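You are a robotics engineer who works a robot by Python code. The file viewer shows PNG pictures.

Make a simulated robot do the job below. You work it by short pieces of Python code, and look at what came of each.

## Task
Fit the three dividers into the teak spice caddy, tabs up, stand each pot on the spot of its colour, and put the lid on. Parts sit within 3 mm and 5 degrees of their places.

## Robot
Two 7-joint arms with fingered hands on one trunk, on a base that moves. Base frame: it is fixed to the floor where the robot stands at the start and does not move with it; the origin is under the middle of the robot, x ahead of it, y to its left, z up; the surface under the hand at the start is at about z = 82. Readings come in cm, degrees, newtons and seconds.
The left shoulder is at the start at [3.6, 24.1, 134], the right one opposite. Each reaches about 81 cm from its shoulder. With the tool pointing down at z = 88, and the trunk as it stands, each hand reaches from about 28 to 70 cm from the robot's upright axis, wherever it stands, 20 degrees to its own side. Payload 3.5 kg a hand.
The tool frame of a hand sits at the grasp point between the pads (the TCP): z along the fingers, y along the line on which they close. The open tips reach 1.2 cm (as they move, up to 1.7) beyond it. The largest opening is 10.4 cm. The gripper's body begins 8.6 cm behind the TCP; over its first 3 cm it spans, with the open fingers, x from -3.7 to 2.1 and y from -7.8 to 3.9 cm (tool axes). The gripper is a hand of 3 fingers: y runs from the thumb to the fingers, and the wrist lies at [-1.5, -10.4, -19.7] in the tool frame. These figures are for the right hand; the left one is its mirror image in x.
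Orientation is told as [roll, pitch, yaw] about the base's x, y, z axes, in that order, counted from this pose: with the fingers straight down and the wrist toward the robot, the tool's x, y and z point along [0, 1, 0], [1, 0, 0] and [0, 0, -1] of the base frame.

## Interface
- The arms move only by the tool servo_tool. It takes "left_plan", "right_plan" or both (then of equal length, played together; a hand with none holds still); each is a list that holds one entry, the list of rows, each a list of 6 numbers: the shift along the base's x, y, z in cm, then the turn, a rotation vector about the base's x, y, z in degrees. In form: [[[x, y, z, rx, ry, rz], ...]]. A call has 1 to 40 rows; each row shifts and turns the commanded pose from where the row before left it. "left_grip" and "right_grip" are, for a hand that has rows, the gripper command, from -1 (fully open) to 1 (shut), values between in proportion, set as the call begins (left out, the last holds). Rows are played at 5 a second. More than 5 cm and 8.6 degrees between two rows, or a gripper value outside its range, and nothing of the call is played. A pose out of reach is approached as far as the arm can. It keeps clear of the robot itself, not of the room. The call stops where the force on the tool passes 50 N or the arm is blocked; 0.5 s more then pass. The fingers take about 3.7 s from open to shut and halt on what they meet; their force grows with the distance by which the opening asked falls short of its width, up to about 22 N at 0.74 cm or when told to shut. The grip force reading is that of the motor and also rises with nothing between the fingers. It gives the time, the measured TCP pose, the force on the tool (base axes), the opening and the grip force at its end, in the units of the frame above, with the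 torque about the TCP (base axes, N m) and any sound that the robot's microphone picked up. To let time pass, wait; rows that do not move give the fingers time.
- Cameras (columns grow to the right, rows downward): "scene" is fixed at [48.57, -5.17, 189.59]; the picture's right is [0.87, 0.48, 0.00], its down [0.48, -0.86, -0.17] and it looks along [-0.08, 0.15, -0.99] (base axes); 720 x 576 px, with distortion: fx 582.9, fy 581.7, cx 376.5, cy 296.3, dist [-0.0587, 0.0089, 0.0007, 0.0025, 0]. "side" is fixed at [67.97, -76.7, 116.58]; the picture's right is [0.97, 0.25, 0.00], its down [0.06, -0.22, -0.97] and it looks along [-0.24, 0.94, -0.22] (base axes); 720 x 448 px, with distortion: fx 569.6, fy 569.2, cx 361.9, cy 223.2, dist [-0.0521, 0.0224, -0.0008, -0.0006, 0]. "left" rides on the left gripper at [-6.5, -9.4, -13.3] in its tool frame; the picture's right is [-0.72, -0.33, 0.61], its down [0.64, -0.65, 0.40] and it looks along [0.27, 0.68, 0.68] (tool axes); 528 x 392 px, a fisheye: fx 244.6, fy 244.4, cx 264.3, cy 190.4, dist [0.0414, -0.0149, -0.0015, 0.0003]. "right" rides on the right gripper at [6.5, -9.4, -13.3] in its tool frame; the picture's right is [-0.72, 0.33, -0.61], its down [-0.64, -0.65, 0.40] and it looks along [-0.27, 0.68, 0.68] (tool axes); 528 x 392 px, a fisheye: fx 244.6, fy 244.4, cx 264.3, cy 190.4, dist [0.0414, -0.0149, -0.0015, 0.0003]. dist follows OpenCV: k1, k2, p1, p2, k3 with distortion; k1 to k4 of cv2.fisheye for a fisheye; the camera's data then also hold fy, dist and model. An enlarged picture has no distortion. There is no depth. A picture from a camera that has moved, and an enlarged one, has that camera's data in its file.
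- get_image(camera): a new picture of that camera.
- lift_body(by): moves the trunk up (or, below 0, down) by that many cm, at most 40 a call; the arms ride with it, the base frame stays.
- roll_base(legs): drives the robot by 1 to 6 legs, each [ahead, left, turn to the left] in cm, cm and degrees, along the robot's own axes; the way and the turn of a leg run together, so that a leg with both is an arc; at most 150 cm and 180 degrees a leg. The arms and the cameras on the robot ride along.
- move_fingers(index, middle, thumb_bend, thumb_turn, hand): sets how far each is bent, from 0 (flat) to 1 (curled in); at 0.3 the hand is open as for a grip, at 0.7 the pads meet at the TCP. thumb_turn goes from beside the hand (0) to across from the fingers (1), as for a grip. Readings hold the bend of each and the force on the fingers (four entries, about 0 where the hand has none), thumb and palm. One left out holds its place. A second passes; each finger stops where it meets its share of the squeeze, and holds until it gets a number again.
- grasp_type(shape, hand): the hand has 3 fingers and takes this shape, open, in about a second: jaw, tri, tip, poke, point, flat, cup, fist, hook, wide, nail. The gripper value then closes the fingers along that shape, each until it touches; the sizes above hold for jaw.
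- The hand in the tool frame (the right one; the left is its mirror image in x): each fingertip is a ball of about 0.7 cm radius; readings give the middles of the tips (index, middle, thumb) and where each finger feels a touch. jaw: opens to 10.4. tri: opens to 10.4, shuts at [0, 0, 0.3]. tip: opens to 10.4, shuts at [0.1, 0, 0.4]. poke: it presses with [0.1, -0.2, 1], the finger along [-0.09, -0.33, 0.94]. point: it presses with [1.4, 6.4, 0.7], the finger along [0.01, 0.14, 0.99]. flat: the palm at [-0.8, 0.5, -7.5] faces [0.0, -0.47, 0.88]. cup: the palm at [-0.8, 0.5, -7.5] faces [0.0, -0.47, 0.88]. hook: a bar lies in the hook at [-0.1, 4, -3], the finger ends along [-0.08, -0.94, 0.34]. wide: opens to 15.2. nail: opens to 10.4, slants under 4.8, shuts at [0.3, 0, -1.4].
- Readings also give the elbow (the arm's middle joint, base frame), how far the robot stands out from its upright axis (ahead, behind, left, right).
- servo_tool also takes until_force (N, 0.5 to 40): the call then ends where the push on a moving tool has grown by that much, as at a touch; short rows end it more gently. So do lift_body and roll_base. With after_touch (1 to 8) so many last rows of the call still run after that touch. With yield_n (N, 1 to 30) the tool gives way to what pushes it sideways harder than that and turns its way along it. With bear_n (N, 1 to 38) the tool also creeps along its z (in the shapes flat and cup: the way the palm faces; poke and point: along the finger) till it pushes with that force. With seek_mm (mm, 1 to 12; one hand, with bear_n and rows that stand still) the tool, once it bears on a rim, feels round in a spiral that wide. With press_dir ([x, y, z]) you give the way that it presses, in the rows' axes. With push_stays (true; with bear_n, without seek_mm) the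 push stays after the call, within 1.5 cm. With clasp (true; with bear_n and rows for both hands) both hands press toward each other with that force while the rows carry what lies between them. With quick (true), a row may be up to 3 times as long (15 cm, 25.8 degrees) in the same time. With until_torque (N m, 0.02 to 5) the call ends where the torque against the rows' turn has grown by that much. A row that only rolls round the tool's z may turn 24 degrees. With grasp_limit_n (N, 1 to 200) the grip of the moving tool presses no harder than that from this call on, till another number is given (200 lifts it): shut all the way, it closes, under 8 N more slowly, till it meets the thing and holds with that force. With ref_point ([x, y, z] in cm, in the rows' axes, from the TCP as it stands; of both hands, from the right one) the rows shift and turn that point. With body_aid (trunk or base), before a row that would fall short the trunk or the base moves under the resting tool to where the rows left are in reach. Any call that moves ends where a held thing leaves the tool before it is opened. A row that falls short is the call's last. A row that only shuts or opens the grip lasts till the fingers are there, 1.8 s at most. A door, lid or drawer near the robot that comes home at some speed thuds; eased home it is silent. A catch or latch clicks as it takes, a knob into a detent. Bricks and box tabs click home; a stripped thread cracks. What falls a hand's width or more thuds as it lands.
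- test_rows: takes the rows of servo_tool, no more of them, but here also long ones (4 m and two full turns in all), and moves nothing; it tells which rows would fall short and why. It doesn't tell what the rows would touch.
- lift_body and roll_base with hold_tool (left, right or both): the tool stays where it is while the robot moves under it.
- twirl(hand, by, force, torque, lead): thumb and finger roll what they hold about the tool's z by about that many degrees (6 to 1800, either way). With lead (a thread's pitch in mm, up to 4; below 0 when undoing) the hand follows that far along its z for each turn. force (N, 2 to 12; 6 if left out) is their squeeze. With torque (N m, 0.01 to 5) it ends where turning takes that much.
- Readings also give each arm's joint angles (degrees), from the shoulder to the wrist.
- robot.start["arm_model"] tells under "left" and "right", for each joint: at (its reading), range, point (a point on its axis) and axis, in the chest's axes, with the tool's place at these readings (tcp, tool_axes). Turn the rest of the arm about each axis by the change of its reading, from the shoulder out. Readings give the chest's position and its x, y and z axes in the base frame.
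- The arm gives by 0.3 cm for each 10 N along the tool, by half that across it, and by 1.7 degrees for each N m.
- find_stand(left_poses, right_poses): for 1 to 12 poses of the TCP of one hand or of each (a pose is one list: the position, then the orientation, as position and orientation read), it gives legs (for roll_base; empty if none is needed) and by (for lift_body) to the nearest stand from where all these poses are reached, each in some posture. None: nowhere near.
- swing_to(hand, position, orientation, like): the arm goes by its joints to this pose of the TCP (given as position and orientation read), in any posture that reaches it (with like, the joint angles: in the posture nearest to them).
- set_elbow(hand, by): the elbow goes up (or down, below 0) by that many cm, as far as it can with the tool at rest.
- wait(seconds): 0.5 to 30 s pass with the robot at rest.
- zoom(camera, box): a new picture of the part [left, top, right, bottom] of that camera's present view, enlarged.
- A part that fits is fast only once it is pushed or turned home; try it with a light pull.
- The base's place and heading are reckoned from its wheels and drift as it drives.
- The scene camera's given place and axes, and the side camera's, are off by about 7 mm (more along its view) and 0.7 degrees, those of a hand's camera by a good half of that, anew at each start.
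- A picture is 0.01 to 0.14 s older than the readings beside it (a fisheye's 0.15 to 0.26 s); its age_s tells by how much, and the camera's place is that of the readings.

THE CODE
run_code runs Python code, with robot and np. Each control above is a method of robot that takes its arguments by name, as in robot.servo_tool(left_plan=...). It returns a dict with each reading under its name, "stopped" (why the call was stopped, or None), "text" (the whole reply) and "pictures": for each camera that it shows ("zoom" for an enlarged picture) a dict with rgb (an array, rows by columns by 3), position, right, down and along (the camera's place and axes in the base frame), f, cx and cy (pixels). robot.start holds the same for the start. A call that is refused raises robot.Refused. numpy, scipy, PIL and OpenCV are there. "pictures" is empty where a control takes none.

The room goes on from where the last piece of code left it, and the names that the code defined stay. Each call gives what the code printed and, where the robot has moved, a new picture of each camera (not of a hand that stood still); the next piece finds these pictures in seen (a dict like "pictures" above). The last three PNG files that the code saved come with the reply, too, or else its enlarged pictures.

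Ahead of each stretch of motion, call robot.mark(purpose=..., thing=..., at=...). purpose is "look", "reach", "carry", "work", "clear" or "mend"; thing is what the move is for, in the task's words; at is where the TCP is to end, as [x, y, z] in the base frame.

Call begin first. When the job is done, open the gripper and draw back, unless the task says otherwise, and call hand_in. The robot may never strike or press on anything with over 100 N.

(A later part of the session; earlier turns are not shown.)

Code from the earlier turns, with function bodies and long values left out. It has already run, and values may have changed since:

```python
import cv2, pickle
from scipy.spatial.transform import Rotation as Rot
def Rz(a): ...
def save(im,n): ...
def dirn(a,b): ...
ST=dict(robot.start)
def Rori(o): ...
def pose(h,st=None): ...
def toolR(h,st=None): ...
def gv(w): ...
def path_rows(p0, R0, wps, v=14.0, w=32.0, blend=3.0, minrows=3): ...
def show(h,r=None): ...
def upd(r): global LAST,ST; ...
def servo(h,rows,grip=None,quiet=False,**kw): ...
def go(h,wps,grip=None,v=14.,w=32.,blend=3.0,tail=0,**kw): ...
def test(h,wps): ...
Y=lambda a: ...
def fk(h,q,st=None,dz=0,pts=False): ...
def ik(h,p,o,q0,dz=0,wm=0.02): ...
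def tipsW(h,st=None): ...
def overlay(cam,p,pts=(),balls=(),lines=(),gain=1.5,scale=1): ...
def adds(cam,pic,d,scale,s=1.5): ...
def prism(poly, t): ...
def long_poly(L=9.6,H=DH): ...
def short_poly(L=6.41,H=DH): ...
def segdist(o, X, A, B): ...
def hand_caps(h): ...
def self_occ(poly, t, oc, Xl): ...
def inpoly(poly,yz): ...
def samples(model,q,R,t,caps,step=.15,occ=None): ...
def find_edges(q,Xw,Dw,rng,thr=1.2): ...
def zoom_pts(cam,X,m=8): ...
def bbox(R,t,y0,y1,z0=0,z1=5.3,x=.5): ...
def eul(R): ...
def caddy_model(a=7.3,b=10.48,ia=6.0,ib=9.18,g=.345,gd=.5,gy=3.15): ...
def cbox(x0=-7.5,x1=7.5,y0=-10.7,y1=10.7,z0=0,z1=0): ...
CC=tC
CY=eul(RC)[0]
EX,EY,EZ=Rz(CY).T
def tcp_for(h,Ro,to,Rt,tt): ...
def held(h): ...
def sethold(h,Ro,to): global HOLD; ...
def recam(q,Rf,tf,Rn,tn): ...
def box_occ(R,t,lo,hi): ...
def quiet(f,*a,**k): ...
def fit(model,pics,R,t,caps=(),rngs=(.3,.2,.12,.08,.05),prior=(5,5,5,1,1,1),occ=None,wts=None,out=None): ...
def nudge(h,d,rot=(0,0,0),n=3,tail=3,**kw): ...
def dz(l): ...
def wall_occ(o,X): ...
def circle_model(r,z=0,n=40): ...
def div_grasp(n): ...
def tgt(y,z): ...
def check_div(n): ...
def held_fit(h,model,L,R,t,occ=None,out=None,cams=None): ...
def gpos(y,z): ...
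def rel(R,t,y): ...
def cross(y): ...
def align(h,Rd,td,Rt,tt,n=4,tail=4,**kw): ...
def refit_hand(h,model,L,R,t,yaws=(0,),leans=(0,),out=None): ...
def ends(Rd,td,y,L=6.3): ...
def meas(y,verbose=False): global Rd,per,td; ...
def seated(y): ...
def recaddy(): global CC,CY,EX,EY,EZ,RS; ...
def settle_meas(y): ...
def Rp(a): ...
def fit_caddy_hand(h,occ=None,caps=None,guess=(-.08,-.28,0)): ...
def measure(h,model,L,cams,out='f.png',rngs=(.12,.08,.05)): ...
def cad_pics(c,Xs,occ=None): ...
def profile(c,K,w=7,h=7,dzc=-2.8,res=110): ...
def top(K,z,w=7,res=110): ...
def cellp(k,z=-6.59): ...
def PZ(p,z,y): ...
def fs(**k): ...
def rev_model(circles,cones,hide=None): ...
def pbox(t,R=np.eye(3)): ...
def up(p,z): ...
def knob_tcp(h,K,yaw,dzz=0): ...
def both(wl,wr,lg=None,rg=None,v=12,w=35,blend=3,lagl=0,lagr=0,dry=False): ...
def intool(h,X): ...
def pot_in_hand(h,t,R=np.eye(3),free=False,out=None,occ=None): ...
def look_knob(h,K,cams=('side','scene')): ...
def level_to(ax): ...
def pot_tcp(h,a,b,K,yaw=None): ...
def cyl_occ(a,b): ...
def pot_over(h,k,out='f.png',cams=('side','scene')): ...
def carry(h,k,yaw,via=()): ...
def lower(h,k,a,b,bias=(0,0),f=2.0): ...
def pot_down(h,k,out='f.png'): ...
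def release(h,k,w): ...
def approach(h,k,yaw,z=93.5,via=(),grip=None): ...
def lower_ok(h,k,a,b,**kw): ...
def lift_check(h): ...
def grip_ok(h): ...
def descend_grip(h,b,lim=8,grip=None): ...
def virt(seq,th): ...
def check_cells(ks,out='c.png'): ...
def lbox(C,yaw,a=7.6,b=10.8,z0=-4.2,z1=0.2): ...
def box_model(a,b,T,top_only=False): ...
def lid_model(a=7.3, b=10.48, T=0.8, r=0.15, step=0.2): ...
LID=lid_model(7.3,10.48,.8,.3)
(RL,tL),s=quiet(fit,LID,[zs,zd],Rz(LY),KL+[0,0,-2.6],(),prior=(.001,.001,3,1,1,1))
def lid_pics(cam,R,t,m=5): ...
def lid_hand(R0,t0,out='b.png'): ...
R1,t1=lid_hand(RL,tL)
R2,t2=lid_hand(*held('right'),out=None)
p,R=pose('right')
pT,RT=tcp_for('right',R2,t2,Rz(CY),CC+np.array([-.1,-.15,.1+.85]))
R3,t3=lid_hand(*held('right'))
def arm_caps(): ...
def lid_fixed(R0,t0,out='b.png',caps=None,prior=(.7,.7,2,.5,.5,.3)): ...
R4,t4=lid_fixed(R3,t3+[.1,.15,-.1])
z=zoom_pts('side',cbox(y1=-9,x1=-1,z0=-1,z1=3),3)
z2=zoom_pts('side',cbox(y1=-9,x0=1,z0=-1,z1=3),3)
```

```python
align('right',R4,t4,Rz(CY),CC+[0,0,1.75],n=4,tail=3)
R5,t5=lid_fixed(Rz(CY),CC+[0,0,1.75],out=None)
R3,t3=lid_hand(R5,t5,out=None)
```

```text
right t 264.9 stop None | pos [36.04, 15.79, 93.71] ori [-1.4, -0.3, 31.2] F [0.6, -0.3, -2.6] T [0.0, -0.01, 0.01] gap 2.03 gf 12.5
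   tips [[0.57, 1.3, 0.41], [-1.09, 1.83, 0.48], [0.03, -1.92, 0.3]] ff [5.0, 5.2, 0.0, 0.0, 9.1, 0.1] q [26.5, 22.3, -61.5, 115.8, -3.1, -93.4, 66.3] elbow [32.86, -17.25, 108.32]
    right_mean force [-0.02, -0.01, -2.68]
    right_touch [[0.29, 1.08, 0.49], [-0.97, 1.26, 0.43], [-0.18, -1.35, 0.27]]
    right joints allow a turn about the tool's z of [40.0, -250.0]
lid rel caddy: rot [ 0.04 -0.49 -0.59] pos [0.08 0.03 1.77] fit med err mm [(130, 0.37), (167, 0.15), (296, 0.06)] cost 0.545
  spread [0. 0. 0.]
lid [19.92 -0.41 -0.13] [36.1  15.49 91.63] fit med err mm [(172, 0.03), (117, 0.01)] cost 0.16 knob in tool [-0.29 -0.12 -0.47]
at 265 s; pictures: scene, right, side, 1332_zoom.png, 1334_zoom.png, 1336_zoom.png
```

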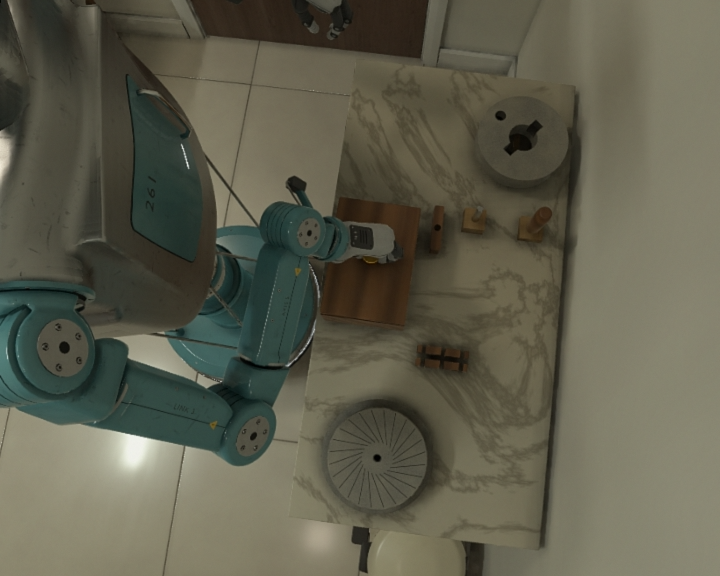

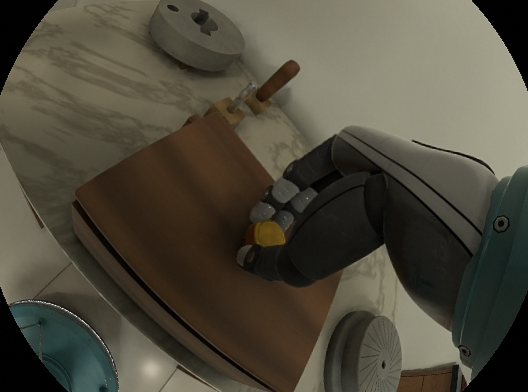

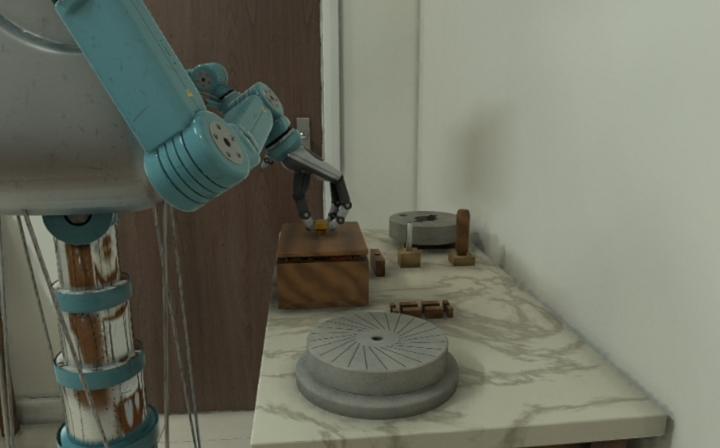

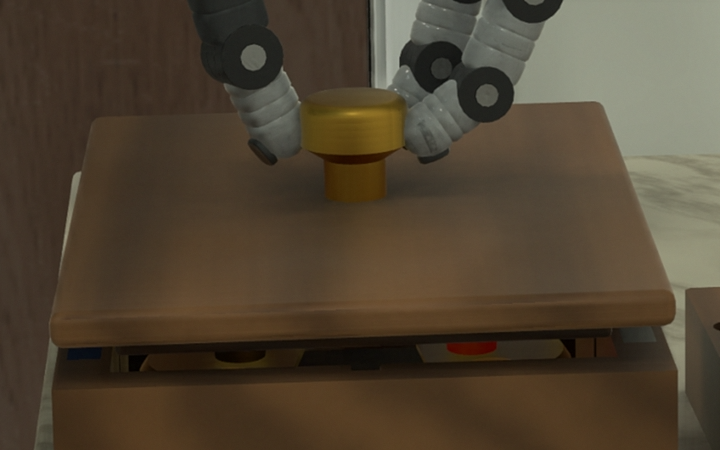

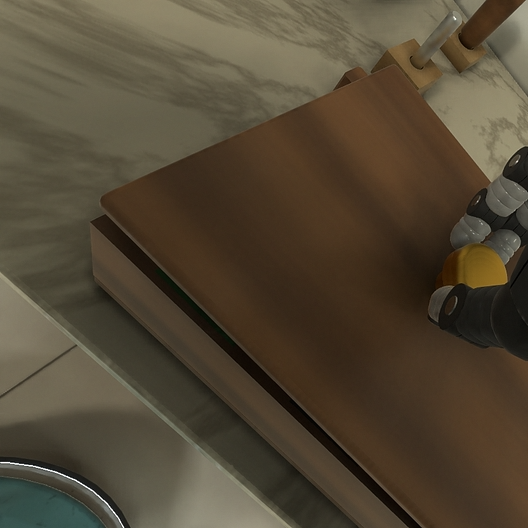

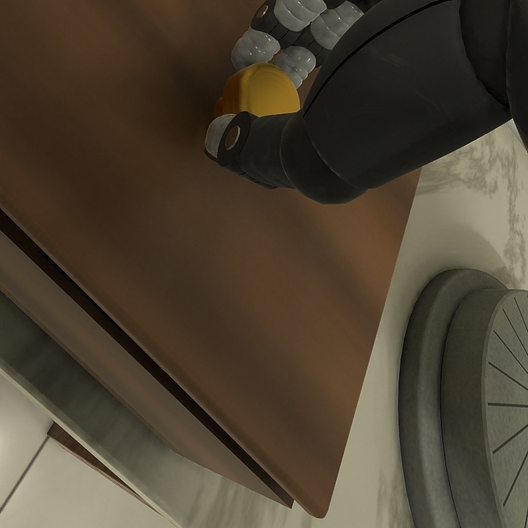

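```python
pT,RT=tcp_for('right',R5,t5,Rz(CY+.1),CC+[0,0,1.55]+.015*EX);p,R=pose('right')
row=np.r_[pT-p,(RT*R.inv()).as_rotvec(degrees=True)]
rows=[[float(x) for x in row/2]]*2+dz([.08,.1]+[.12]*7)
r=servo('right',rows,until_force=4.5)
print(r['text'][-400:])
R6,t6=lid_fixed(Rz(CY),t5+pose('right')[0]-p,out='b.png')
```

```text
right t 267.4 stop None | pos [35.95, 15.76, 94.51] ori [-1.4, 0.2, 31.6] F [-0.3, 0.4, -2.4] T [0.03, 0.02, 0.01] gap 2.09 gf 12.1
   tips [[0.57, 1.3, 0.41], [-1.2, 1.74, 0.3], [0.03, -1.92, 0.3]] ff [4.4, 5.7, 0.0, 0.1, 9.8, 0.1] q [26.9, 22.2, -60.9, 117.0, -1.9, -94.7, 65.3] elbow [32.92, -17.46, 108.55]
    right_touch [[0.29, 1.02, 0.45], [-0.98, 1.26, 0.34], [-0.21, -1.43, 0.3]]
    right joints allow a turn about the tool's z of [40.0, -250.0]
gles: [26.9, 22.2, -60.9, 117.0, -1.9, -94.7, 65.3]
right_elbow: [32.92, -17.46, 108.55]
right joints allow a turn about the tool's z of: [40.0, -250.0]
trunk travel left (down, up): [-43.6, 31.8]
robot x, y, heading: [0.14, -0.05, 35.3]
stands out: [44.2, 24.0, 56.2, 39.9]
chest position: [1.34, 0.85, 134.26]
chest axes: [[0.8154, 0.5772, -0.0444], [-0.5778, 0.8162, 0.0], [0.0363, 0.0257, 0.999]]
lid rel caddy: rot [-1.24 -0.92 -1.13] pos [-0.03  0.02  2.55] fit med err mm [(130, 0.18), (167, 0.16), (299, 0.06)] cost 0.456
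  spread [0. 0. 0.]
at 267 s; pictures: scene, right, side, b.png
```

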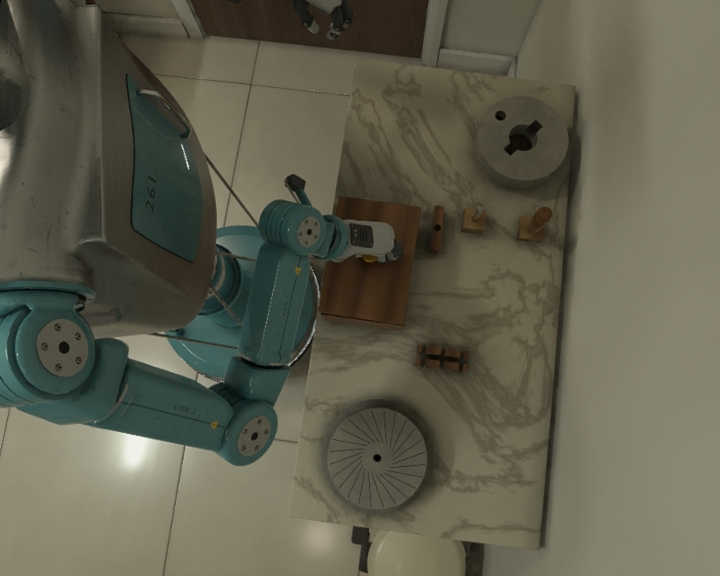

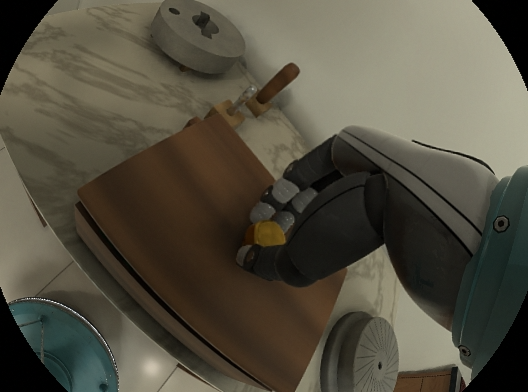

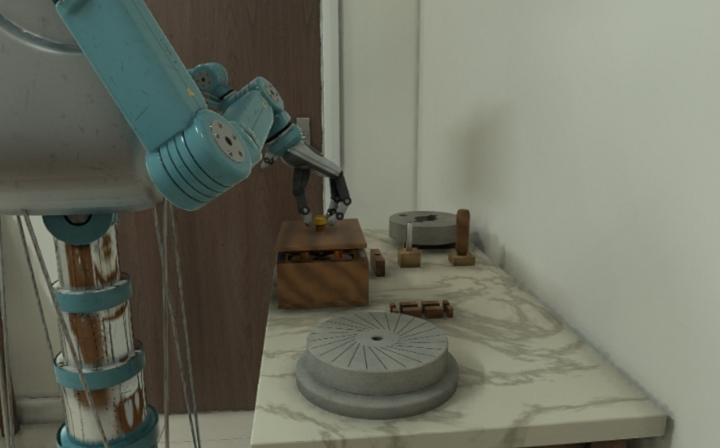

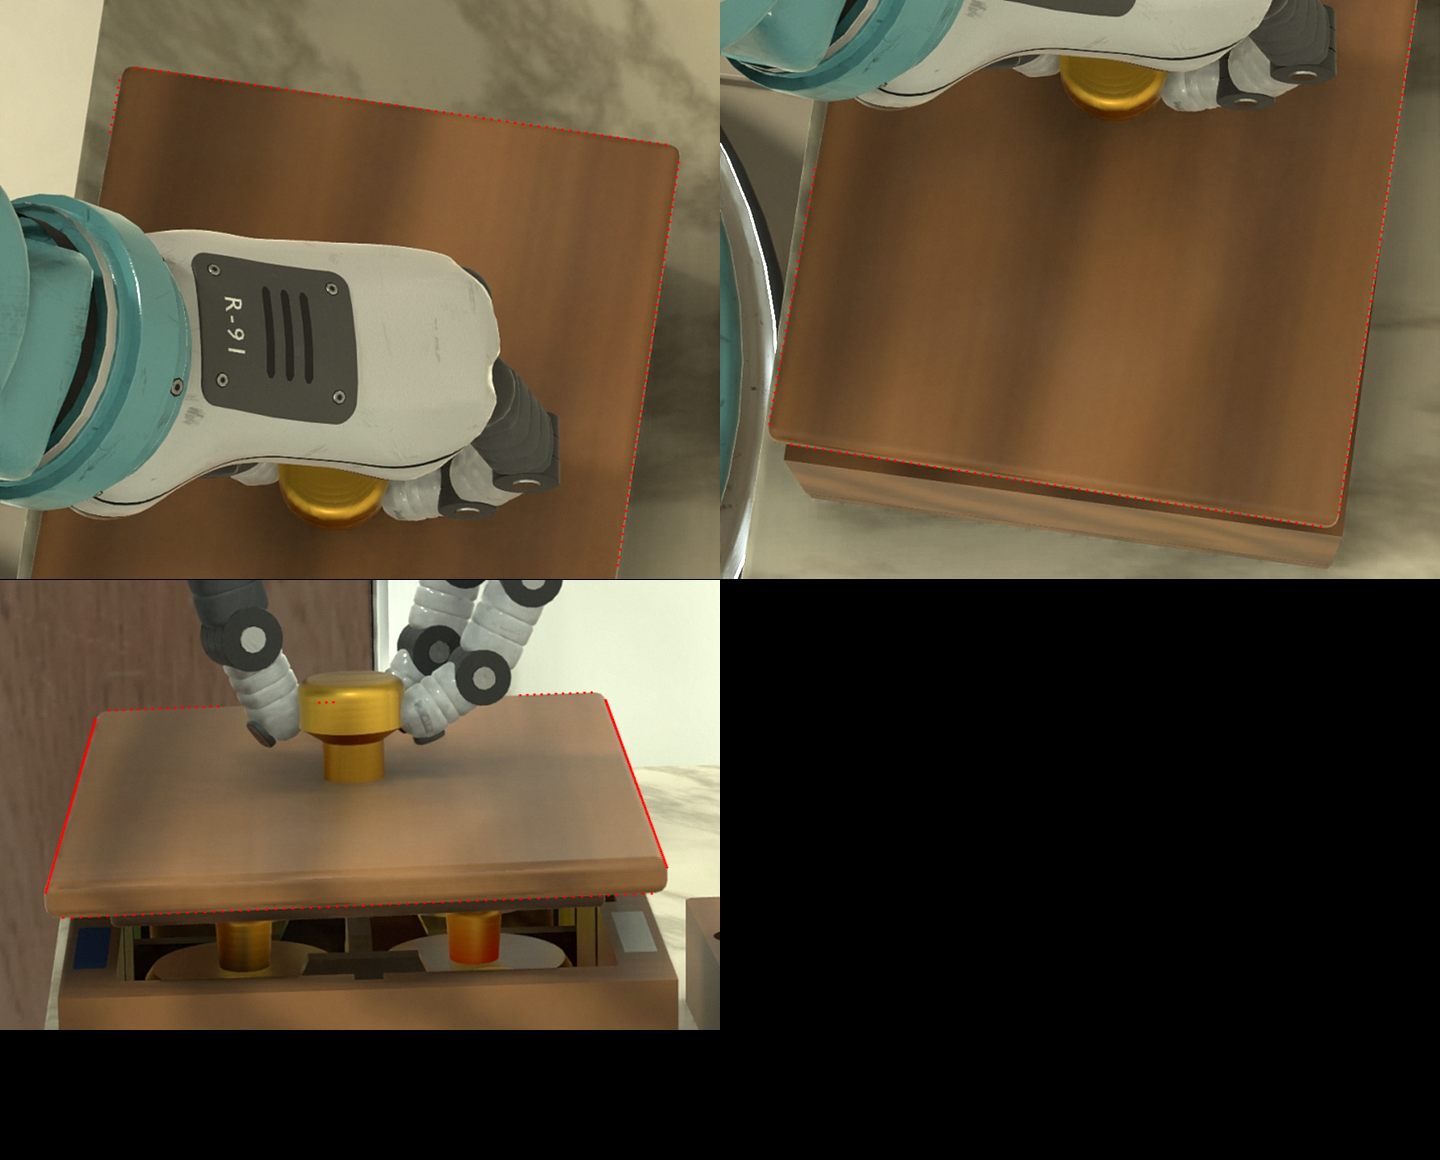

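```python
R6,t6=lid_fixed(R6,t6,out=None)
pT,RT=tcp_for('right',R6,t6,Rz(CY+.3),CC+[0,0,1.55]-.02*EX);p,R=pose('right')
row=np.r_[pT-p,(RT*R.inv()).as_rotvec(degrees=True)];print(row)
rows=[[float(x) for x in row*k] for k in(.2,.33,.3,.17)]+dz([-.13]*8)
assert all(x[2]<0 for x in rows)
r=servo('right',rows,until_force=4.5)
R7,t7=lid_fixed(Rz(CY),up(CC,t6[2]+pose('right')[0][2]-p[2]),out='b.png')
```

```text
lid rel caddy: rot [-1.26 -0.9  -1.13] pos [-0.03  0.01  2.56] fit med err mm [(133, 0.24), (168, 0.13), (299, 0.07)] cost 0.474
  spread [0. 0. 0.]
[ 0.05 -0.04 -1.    0.86  1.29  1.43]
right t 270.2 stop stopped in row 11 (right hand): the force on the tool changed by as much as was asked; the commanded pose now lies on the row's line, as far along as the tool got | pos [35.93, 15.8, 93.14] ori [-0.1, 1.0, 33.2] F [-0.3, -1.1, -1.6] T [-0.02, 0.03, -0.01] gap 2.35 gf 12.2
   tips [[0.55, 1.48, 0.34], [-1.08, 1.76, 0.31], [0.0, -1.91, 0.27]] ff [4.9, 6.2, 0.0, 0.0, 10.1, 0.0] q [26.4, 23.9, -61.3, 115.6, -0.2, -90.1, 65.6] elbow [33.16, -18.51, 108.64]
    right_touch [[0.3, 1.06, 0.25], [-1.04, 1.21, 0.32], [-0.18, -1.38, 0.18]]
    right joints allow a turn about the tool's z of [50.0, -240.0]
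    stopped in row 11 (right hand) the force on the tool changed by as much as was asked; the commanded pose now lies on the row's line, as far along as the tool got
lid rel caddy: rot [0.74 2.14 1.3 ] pos [-0.11  0.02  1.18] fit med err mm [(132, 0.1), (166, 0.2), (296, 0.1)] cost 0.536
  spread [0. 0. 0.]
at 270 s; pictures: scene, right, side, b.png
```

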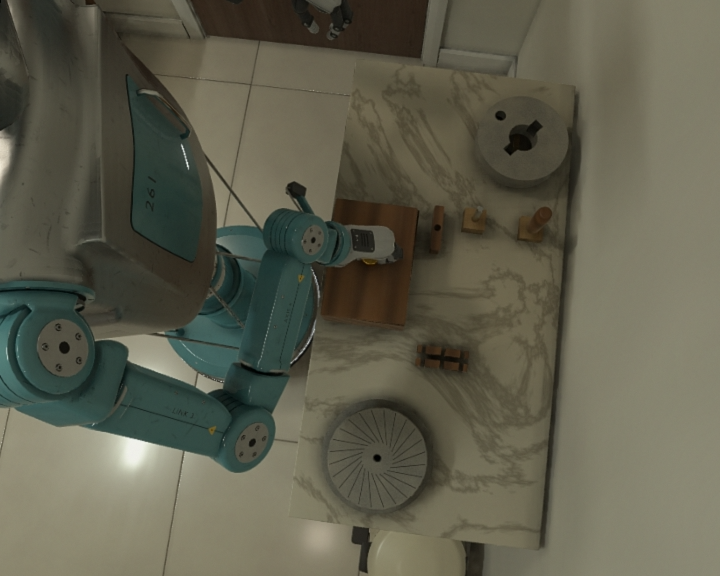

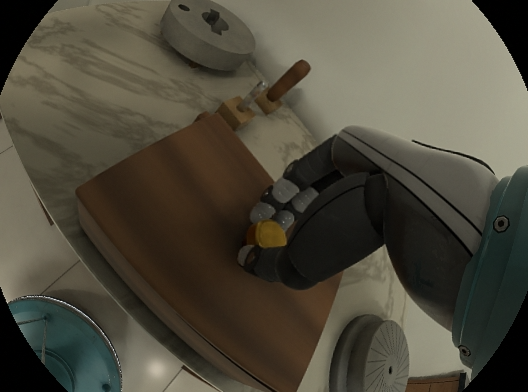

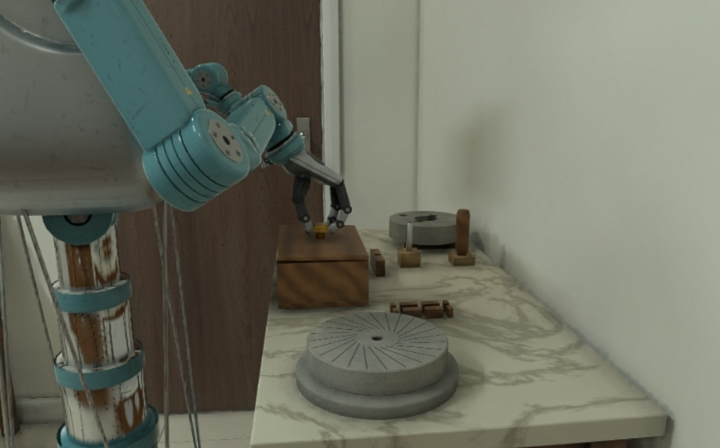

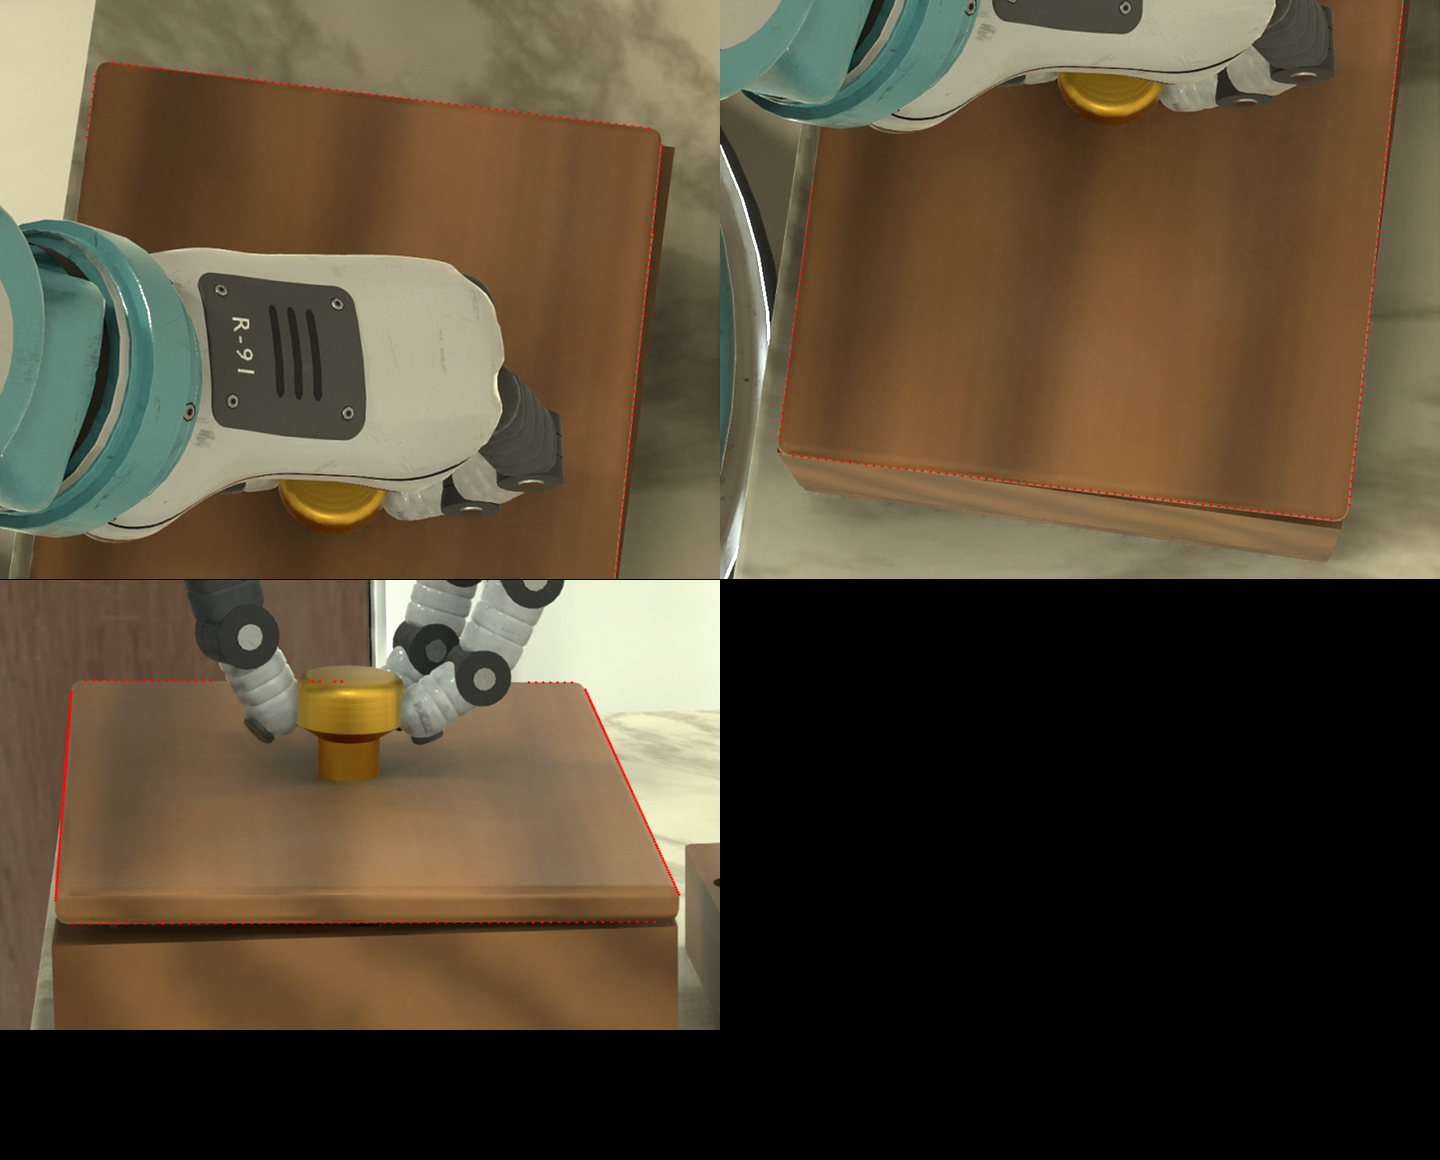

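```python
nudge('right',[.12,0,0],rot=(-.4,-1.0,-1.3),n=4,tail=2)
R8,t8=lid_fixed(Rz(CY+.4)@Rot.from_rotvec([.3,1.2,0],degrees=True).as_matrix(),t7+.12*EX,out='b.png')
```

```text
right t 271.4 stop None | pos [36.08, 15.74, 92.94] ori [-0.6, 0.3, 32.0] F [-0.4, -0.9, -2.6] T [-0.01, 0.01, -0.01] gap 2.35 gf 11.8
   tips [[0.55, 1.48, 0.34], [-1.08, 1.76, 0.31], [0.0, -1.91, 0.27]] ff [5.0, 6.2, 0.0, 0.1, 10.0, 0.0] q [26.3, 23.3, -61.6, 115.2, -1.8, -90.9, 66.4] elbow [32.95, -17.89, 108.63]
    right_mean force [0.34, 0.18, -2.26]
    right_touch [[0.28, 0.97, 0.29], [-1.07, 1.26, 0.31], [-0.24, -1.44, 0.12]]
    right joints allow a turn about the tool's z of [50.0, -250.0]
lid rel caddy: rot [-0.17  1.06  0.54] pos [ 0.07 -0.02  1.13] fit med err mm [(132, 0.11), (166, 0.11), (298, 0.06)] cost 0.381
  spread [0. 0. 0.]
at 271 s; pictures: scene, side, b.png
```

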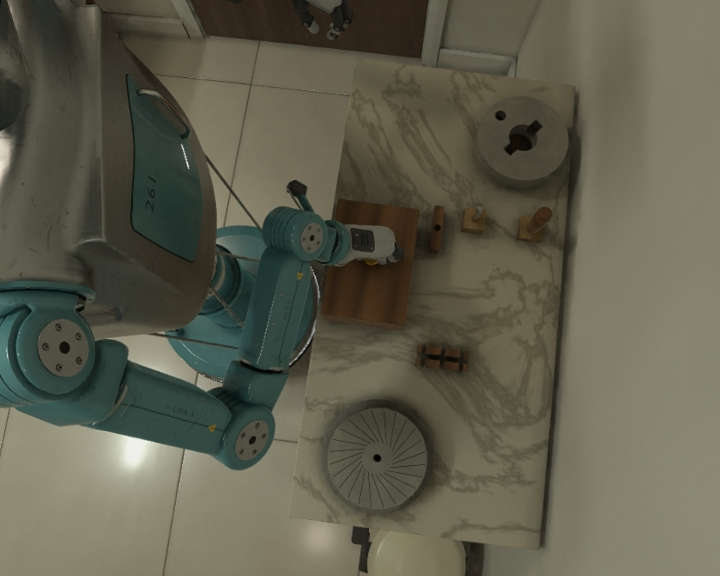

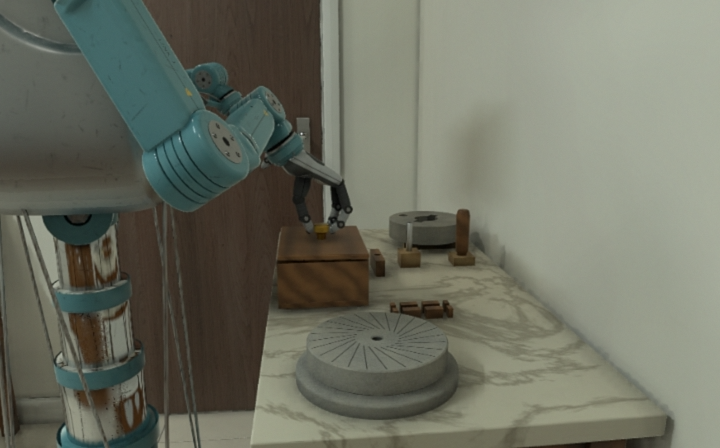

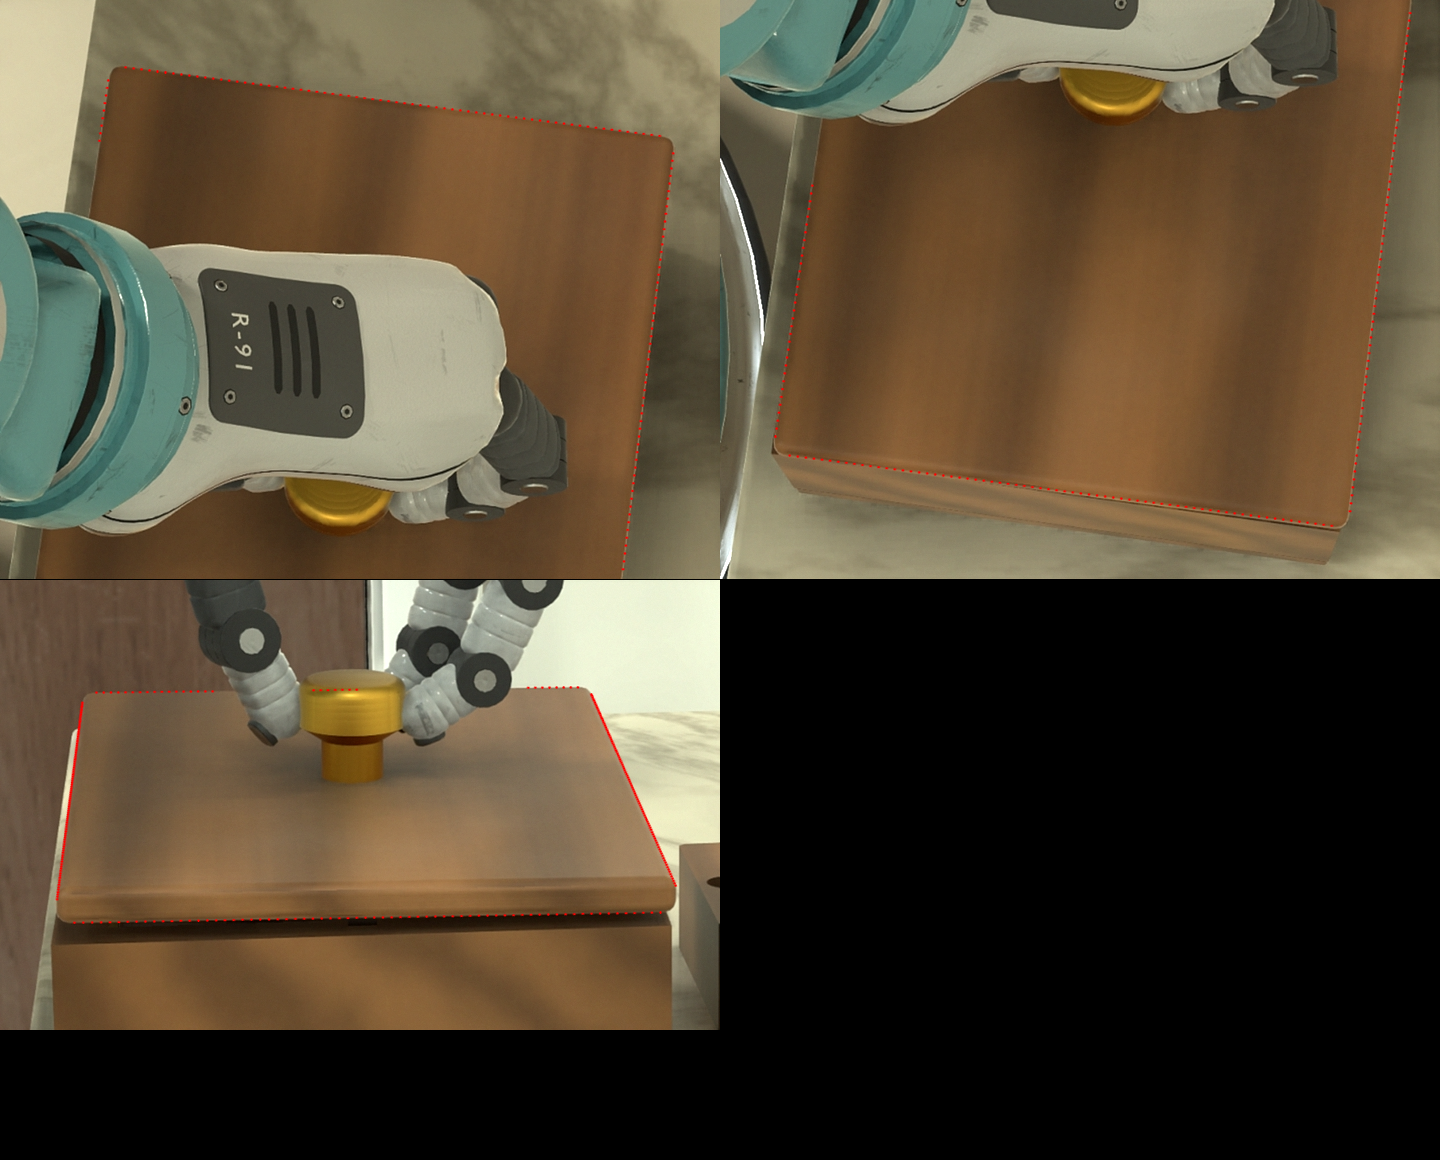

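```python
p,R=pose('right')
robot.mark(purpose='work',thing='lid',at=[float(x) for x in p-[0,0,.5]])
row=[float(x) for x in np.r_[-.015*EX+[0,0,-.12],Rz(CY)@[0,-.3,-.12]]]
r=servo('right',[row]*3+dz([-.1]*5),until_force=10)
R9,t9=lid_fixed(Rz(CY),CC+[0,0,.82],out='b.png')
```

```text
right t 273.8 stop stopped in row 8 (right hand): the force on the tool changed by as much as was asked; the commanded pose now lies on the row's line, as far along as the tool got | pos [36.04, 15.84, 92.77] ori [-0.6, -0.5, 31.5] F [-0.1, -0.8, -0.7] T [0.0, 0.04, -0.04] gap 2.38 gf 12.5
   tips [[0.55, 1.48, 0.34], [-1.01, 1.73, 0.25], [0.0, -1.91, 0.27]] ff [4.7, 6.5, 0.1, 0.1, 10.0, 0.0] q [25.7, 23.1, -61.9, 114.6, -3.4, -90.3, 67.1] elbow [32.31, -18.32, 108.22]
    right_touch [[0.27, 1.0, 0.32], [-0.95, 1.23, 0.28], [-0.22, -1.37, 0.21]]
    right joints allow a turn about the tool's z of [50.0, -250.0]
    stopped in row 8 (right hand) the force on the tool changed by as much as was asked; the commanded pose now lies on the row's line, as far along as the tool got
lid rel caddy: rot [0.43 0.07 0.1 ] pos [0.08 0.01 0.79] fit med err mm [(132, 0.13), (167, 0.14), (297, 0.04)] cost 0.445
  spread [0. 0. 0.]
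at 274 s; pictures: scene, right, side, b.png
```

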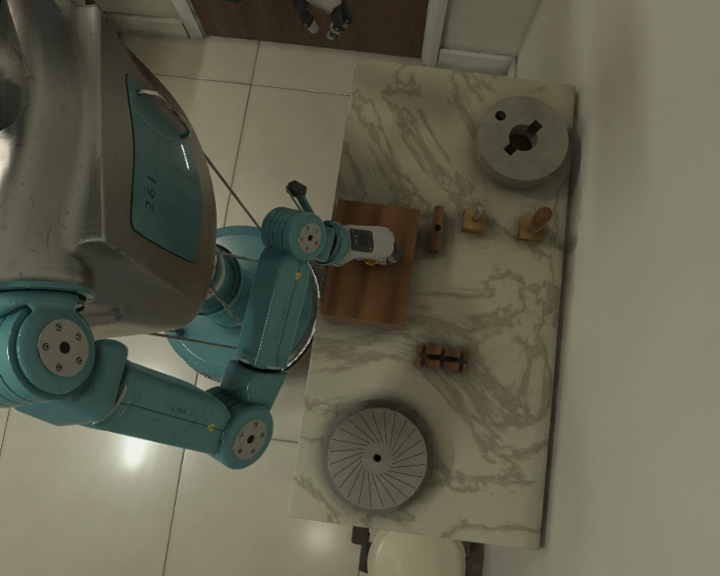

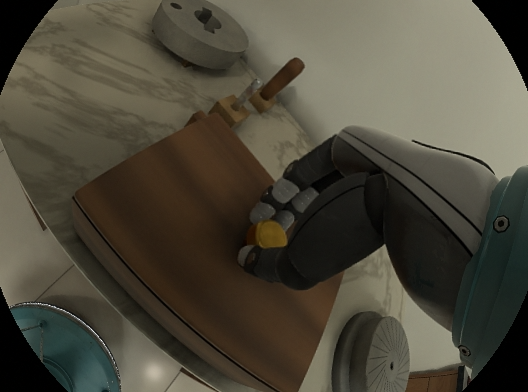

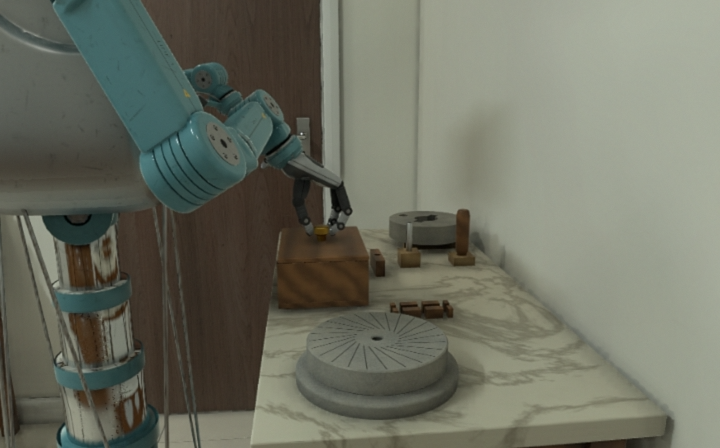

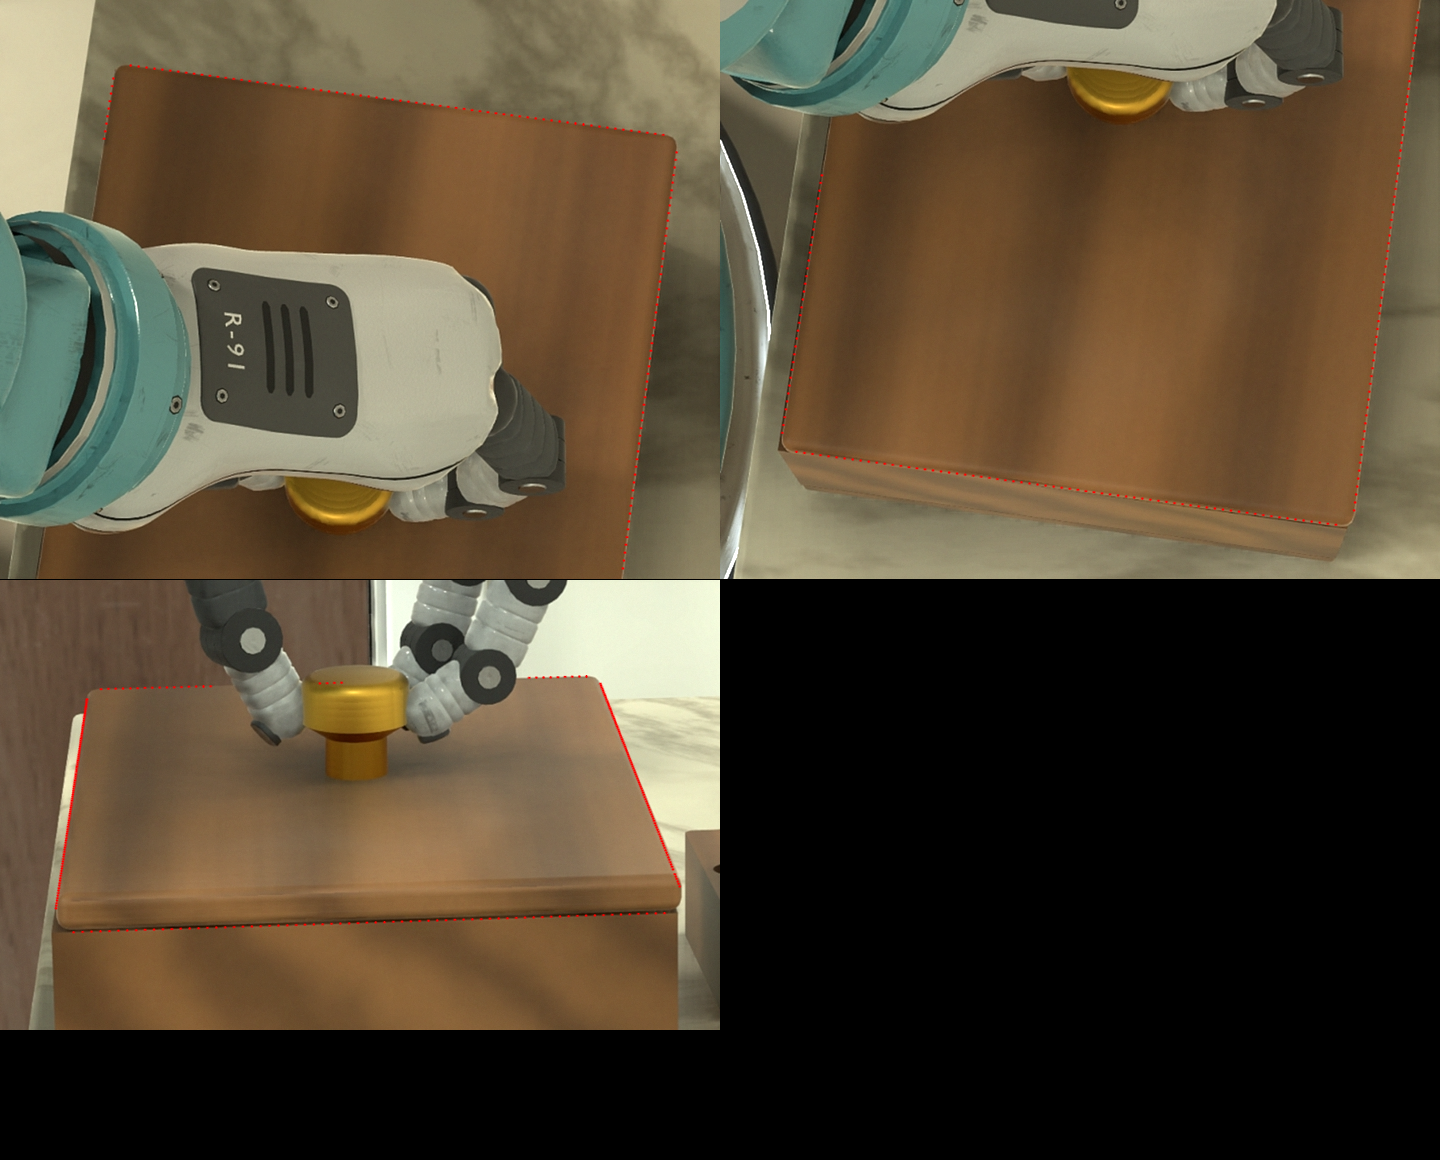

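```python
p,R=pose('right');E_=up(p-17*EY+1*EX,106)
robot.mark(purpose='clear',thing='lid',at=[float(x) for x in E_])
servo('right',[[0.]*6]*2,grip=gv(4.6))
assert ST['right_finger_gap']>3.6
go('right',[(up(p,100),R),(E_,Y(25))],grip=gv(8),tail=1)
R10,t10=lid_fixed(Rz(CY),CC+[0,0,.82],out='b.png',prior=(3,3,3,.5,.5,.5))
z=zoom_pts('side',cbox(z0=-8,z1=4),6);z2=zoom_pts('right',cbox(z0=-8,z1=3),6)
f=lambda im:cv2.resize(np.clip(255*(im/255.)**.8*1.4,0,255).astype(np.uint8),None,fx=528/im.shape[0],fy=528/im.shape[0])
save(np.hstack([f(z['rgb']),f(z2['rgb'])]),'a.png')
```

```text
right t 275.4 stop None | pos [36.13, 15.83, 92.57] ori [-0.6, -0.5, 31.5] F [0.6, 0.1, 1.1] T [-0.02, -0.03, -0.04] gap 4.69 gf 0.0
   tips [[0.61, 3.0, 0.42], [-1.11, 2.97, 0.25], [-0.09, -3.11, 0.23]] ff [0.0, 0.1, 0.1, 0.0, 0.0, 0.0] q [25.6, 23.1, -61.9, 114.5, -3.5, -90.1, 67.1] elbow [32.38, -18.09, 108.53]
    right_mean force [0.15, 0.14, 0.4]
    right joints allow a turn about the tool's z of [50.0, -250.0]
right t 278.0 stop None | pos [41.89, 2.44, 104.98] ori [-0.1, -0.2, 25.9] F [0.5, 0.6, 0.0] T [-0.01, 0.02, 0.01] gap 8.11 gf 0.0
   tips [[0.57, 4.78, 0.49], [-1.13, 4.72, 0.36], [0.02, -4.82, 0.34]] ff [0.0, 0.0, 0.0, 0.1, 0.0, 0.0] q [22.0, 46.9, -37.7, 143.9, 18.8, -102.8, 64.5] elbow [36.55, -29.13, 114.17]
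    right hand out of reach, approached as far as the arm can row 11 (row 11: joint 4 at its end (1 is at the shoulder); short by 1.1 cm and 0.0 degrees)
    right joints allow a turn about the tool's z of [10.0, -260.0]
lid rel caddy: rot [0.44 0.08 0.1 ] pos [0.09 0.   0.8 ] fit med err mm [(188, 0.21), (91, 0.17), (328, 0.05)] cost 0.473
  spread [0. 0. 0.]
at 278 s; pictures: scene, right, side, b.png, a.png
```

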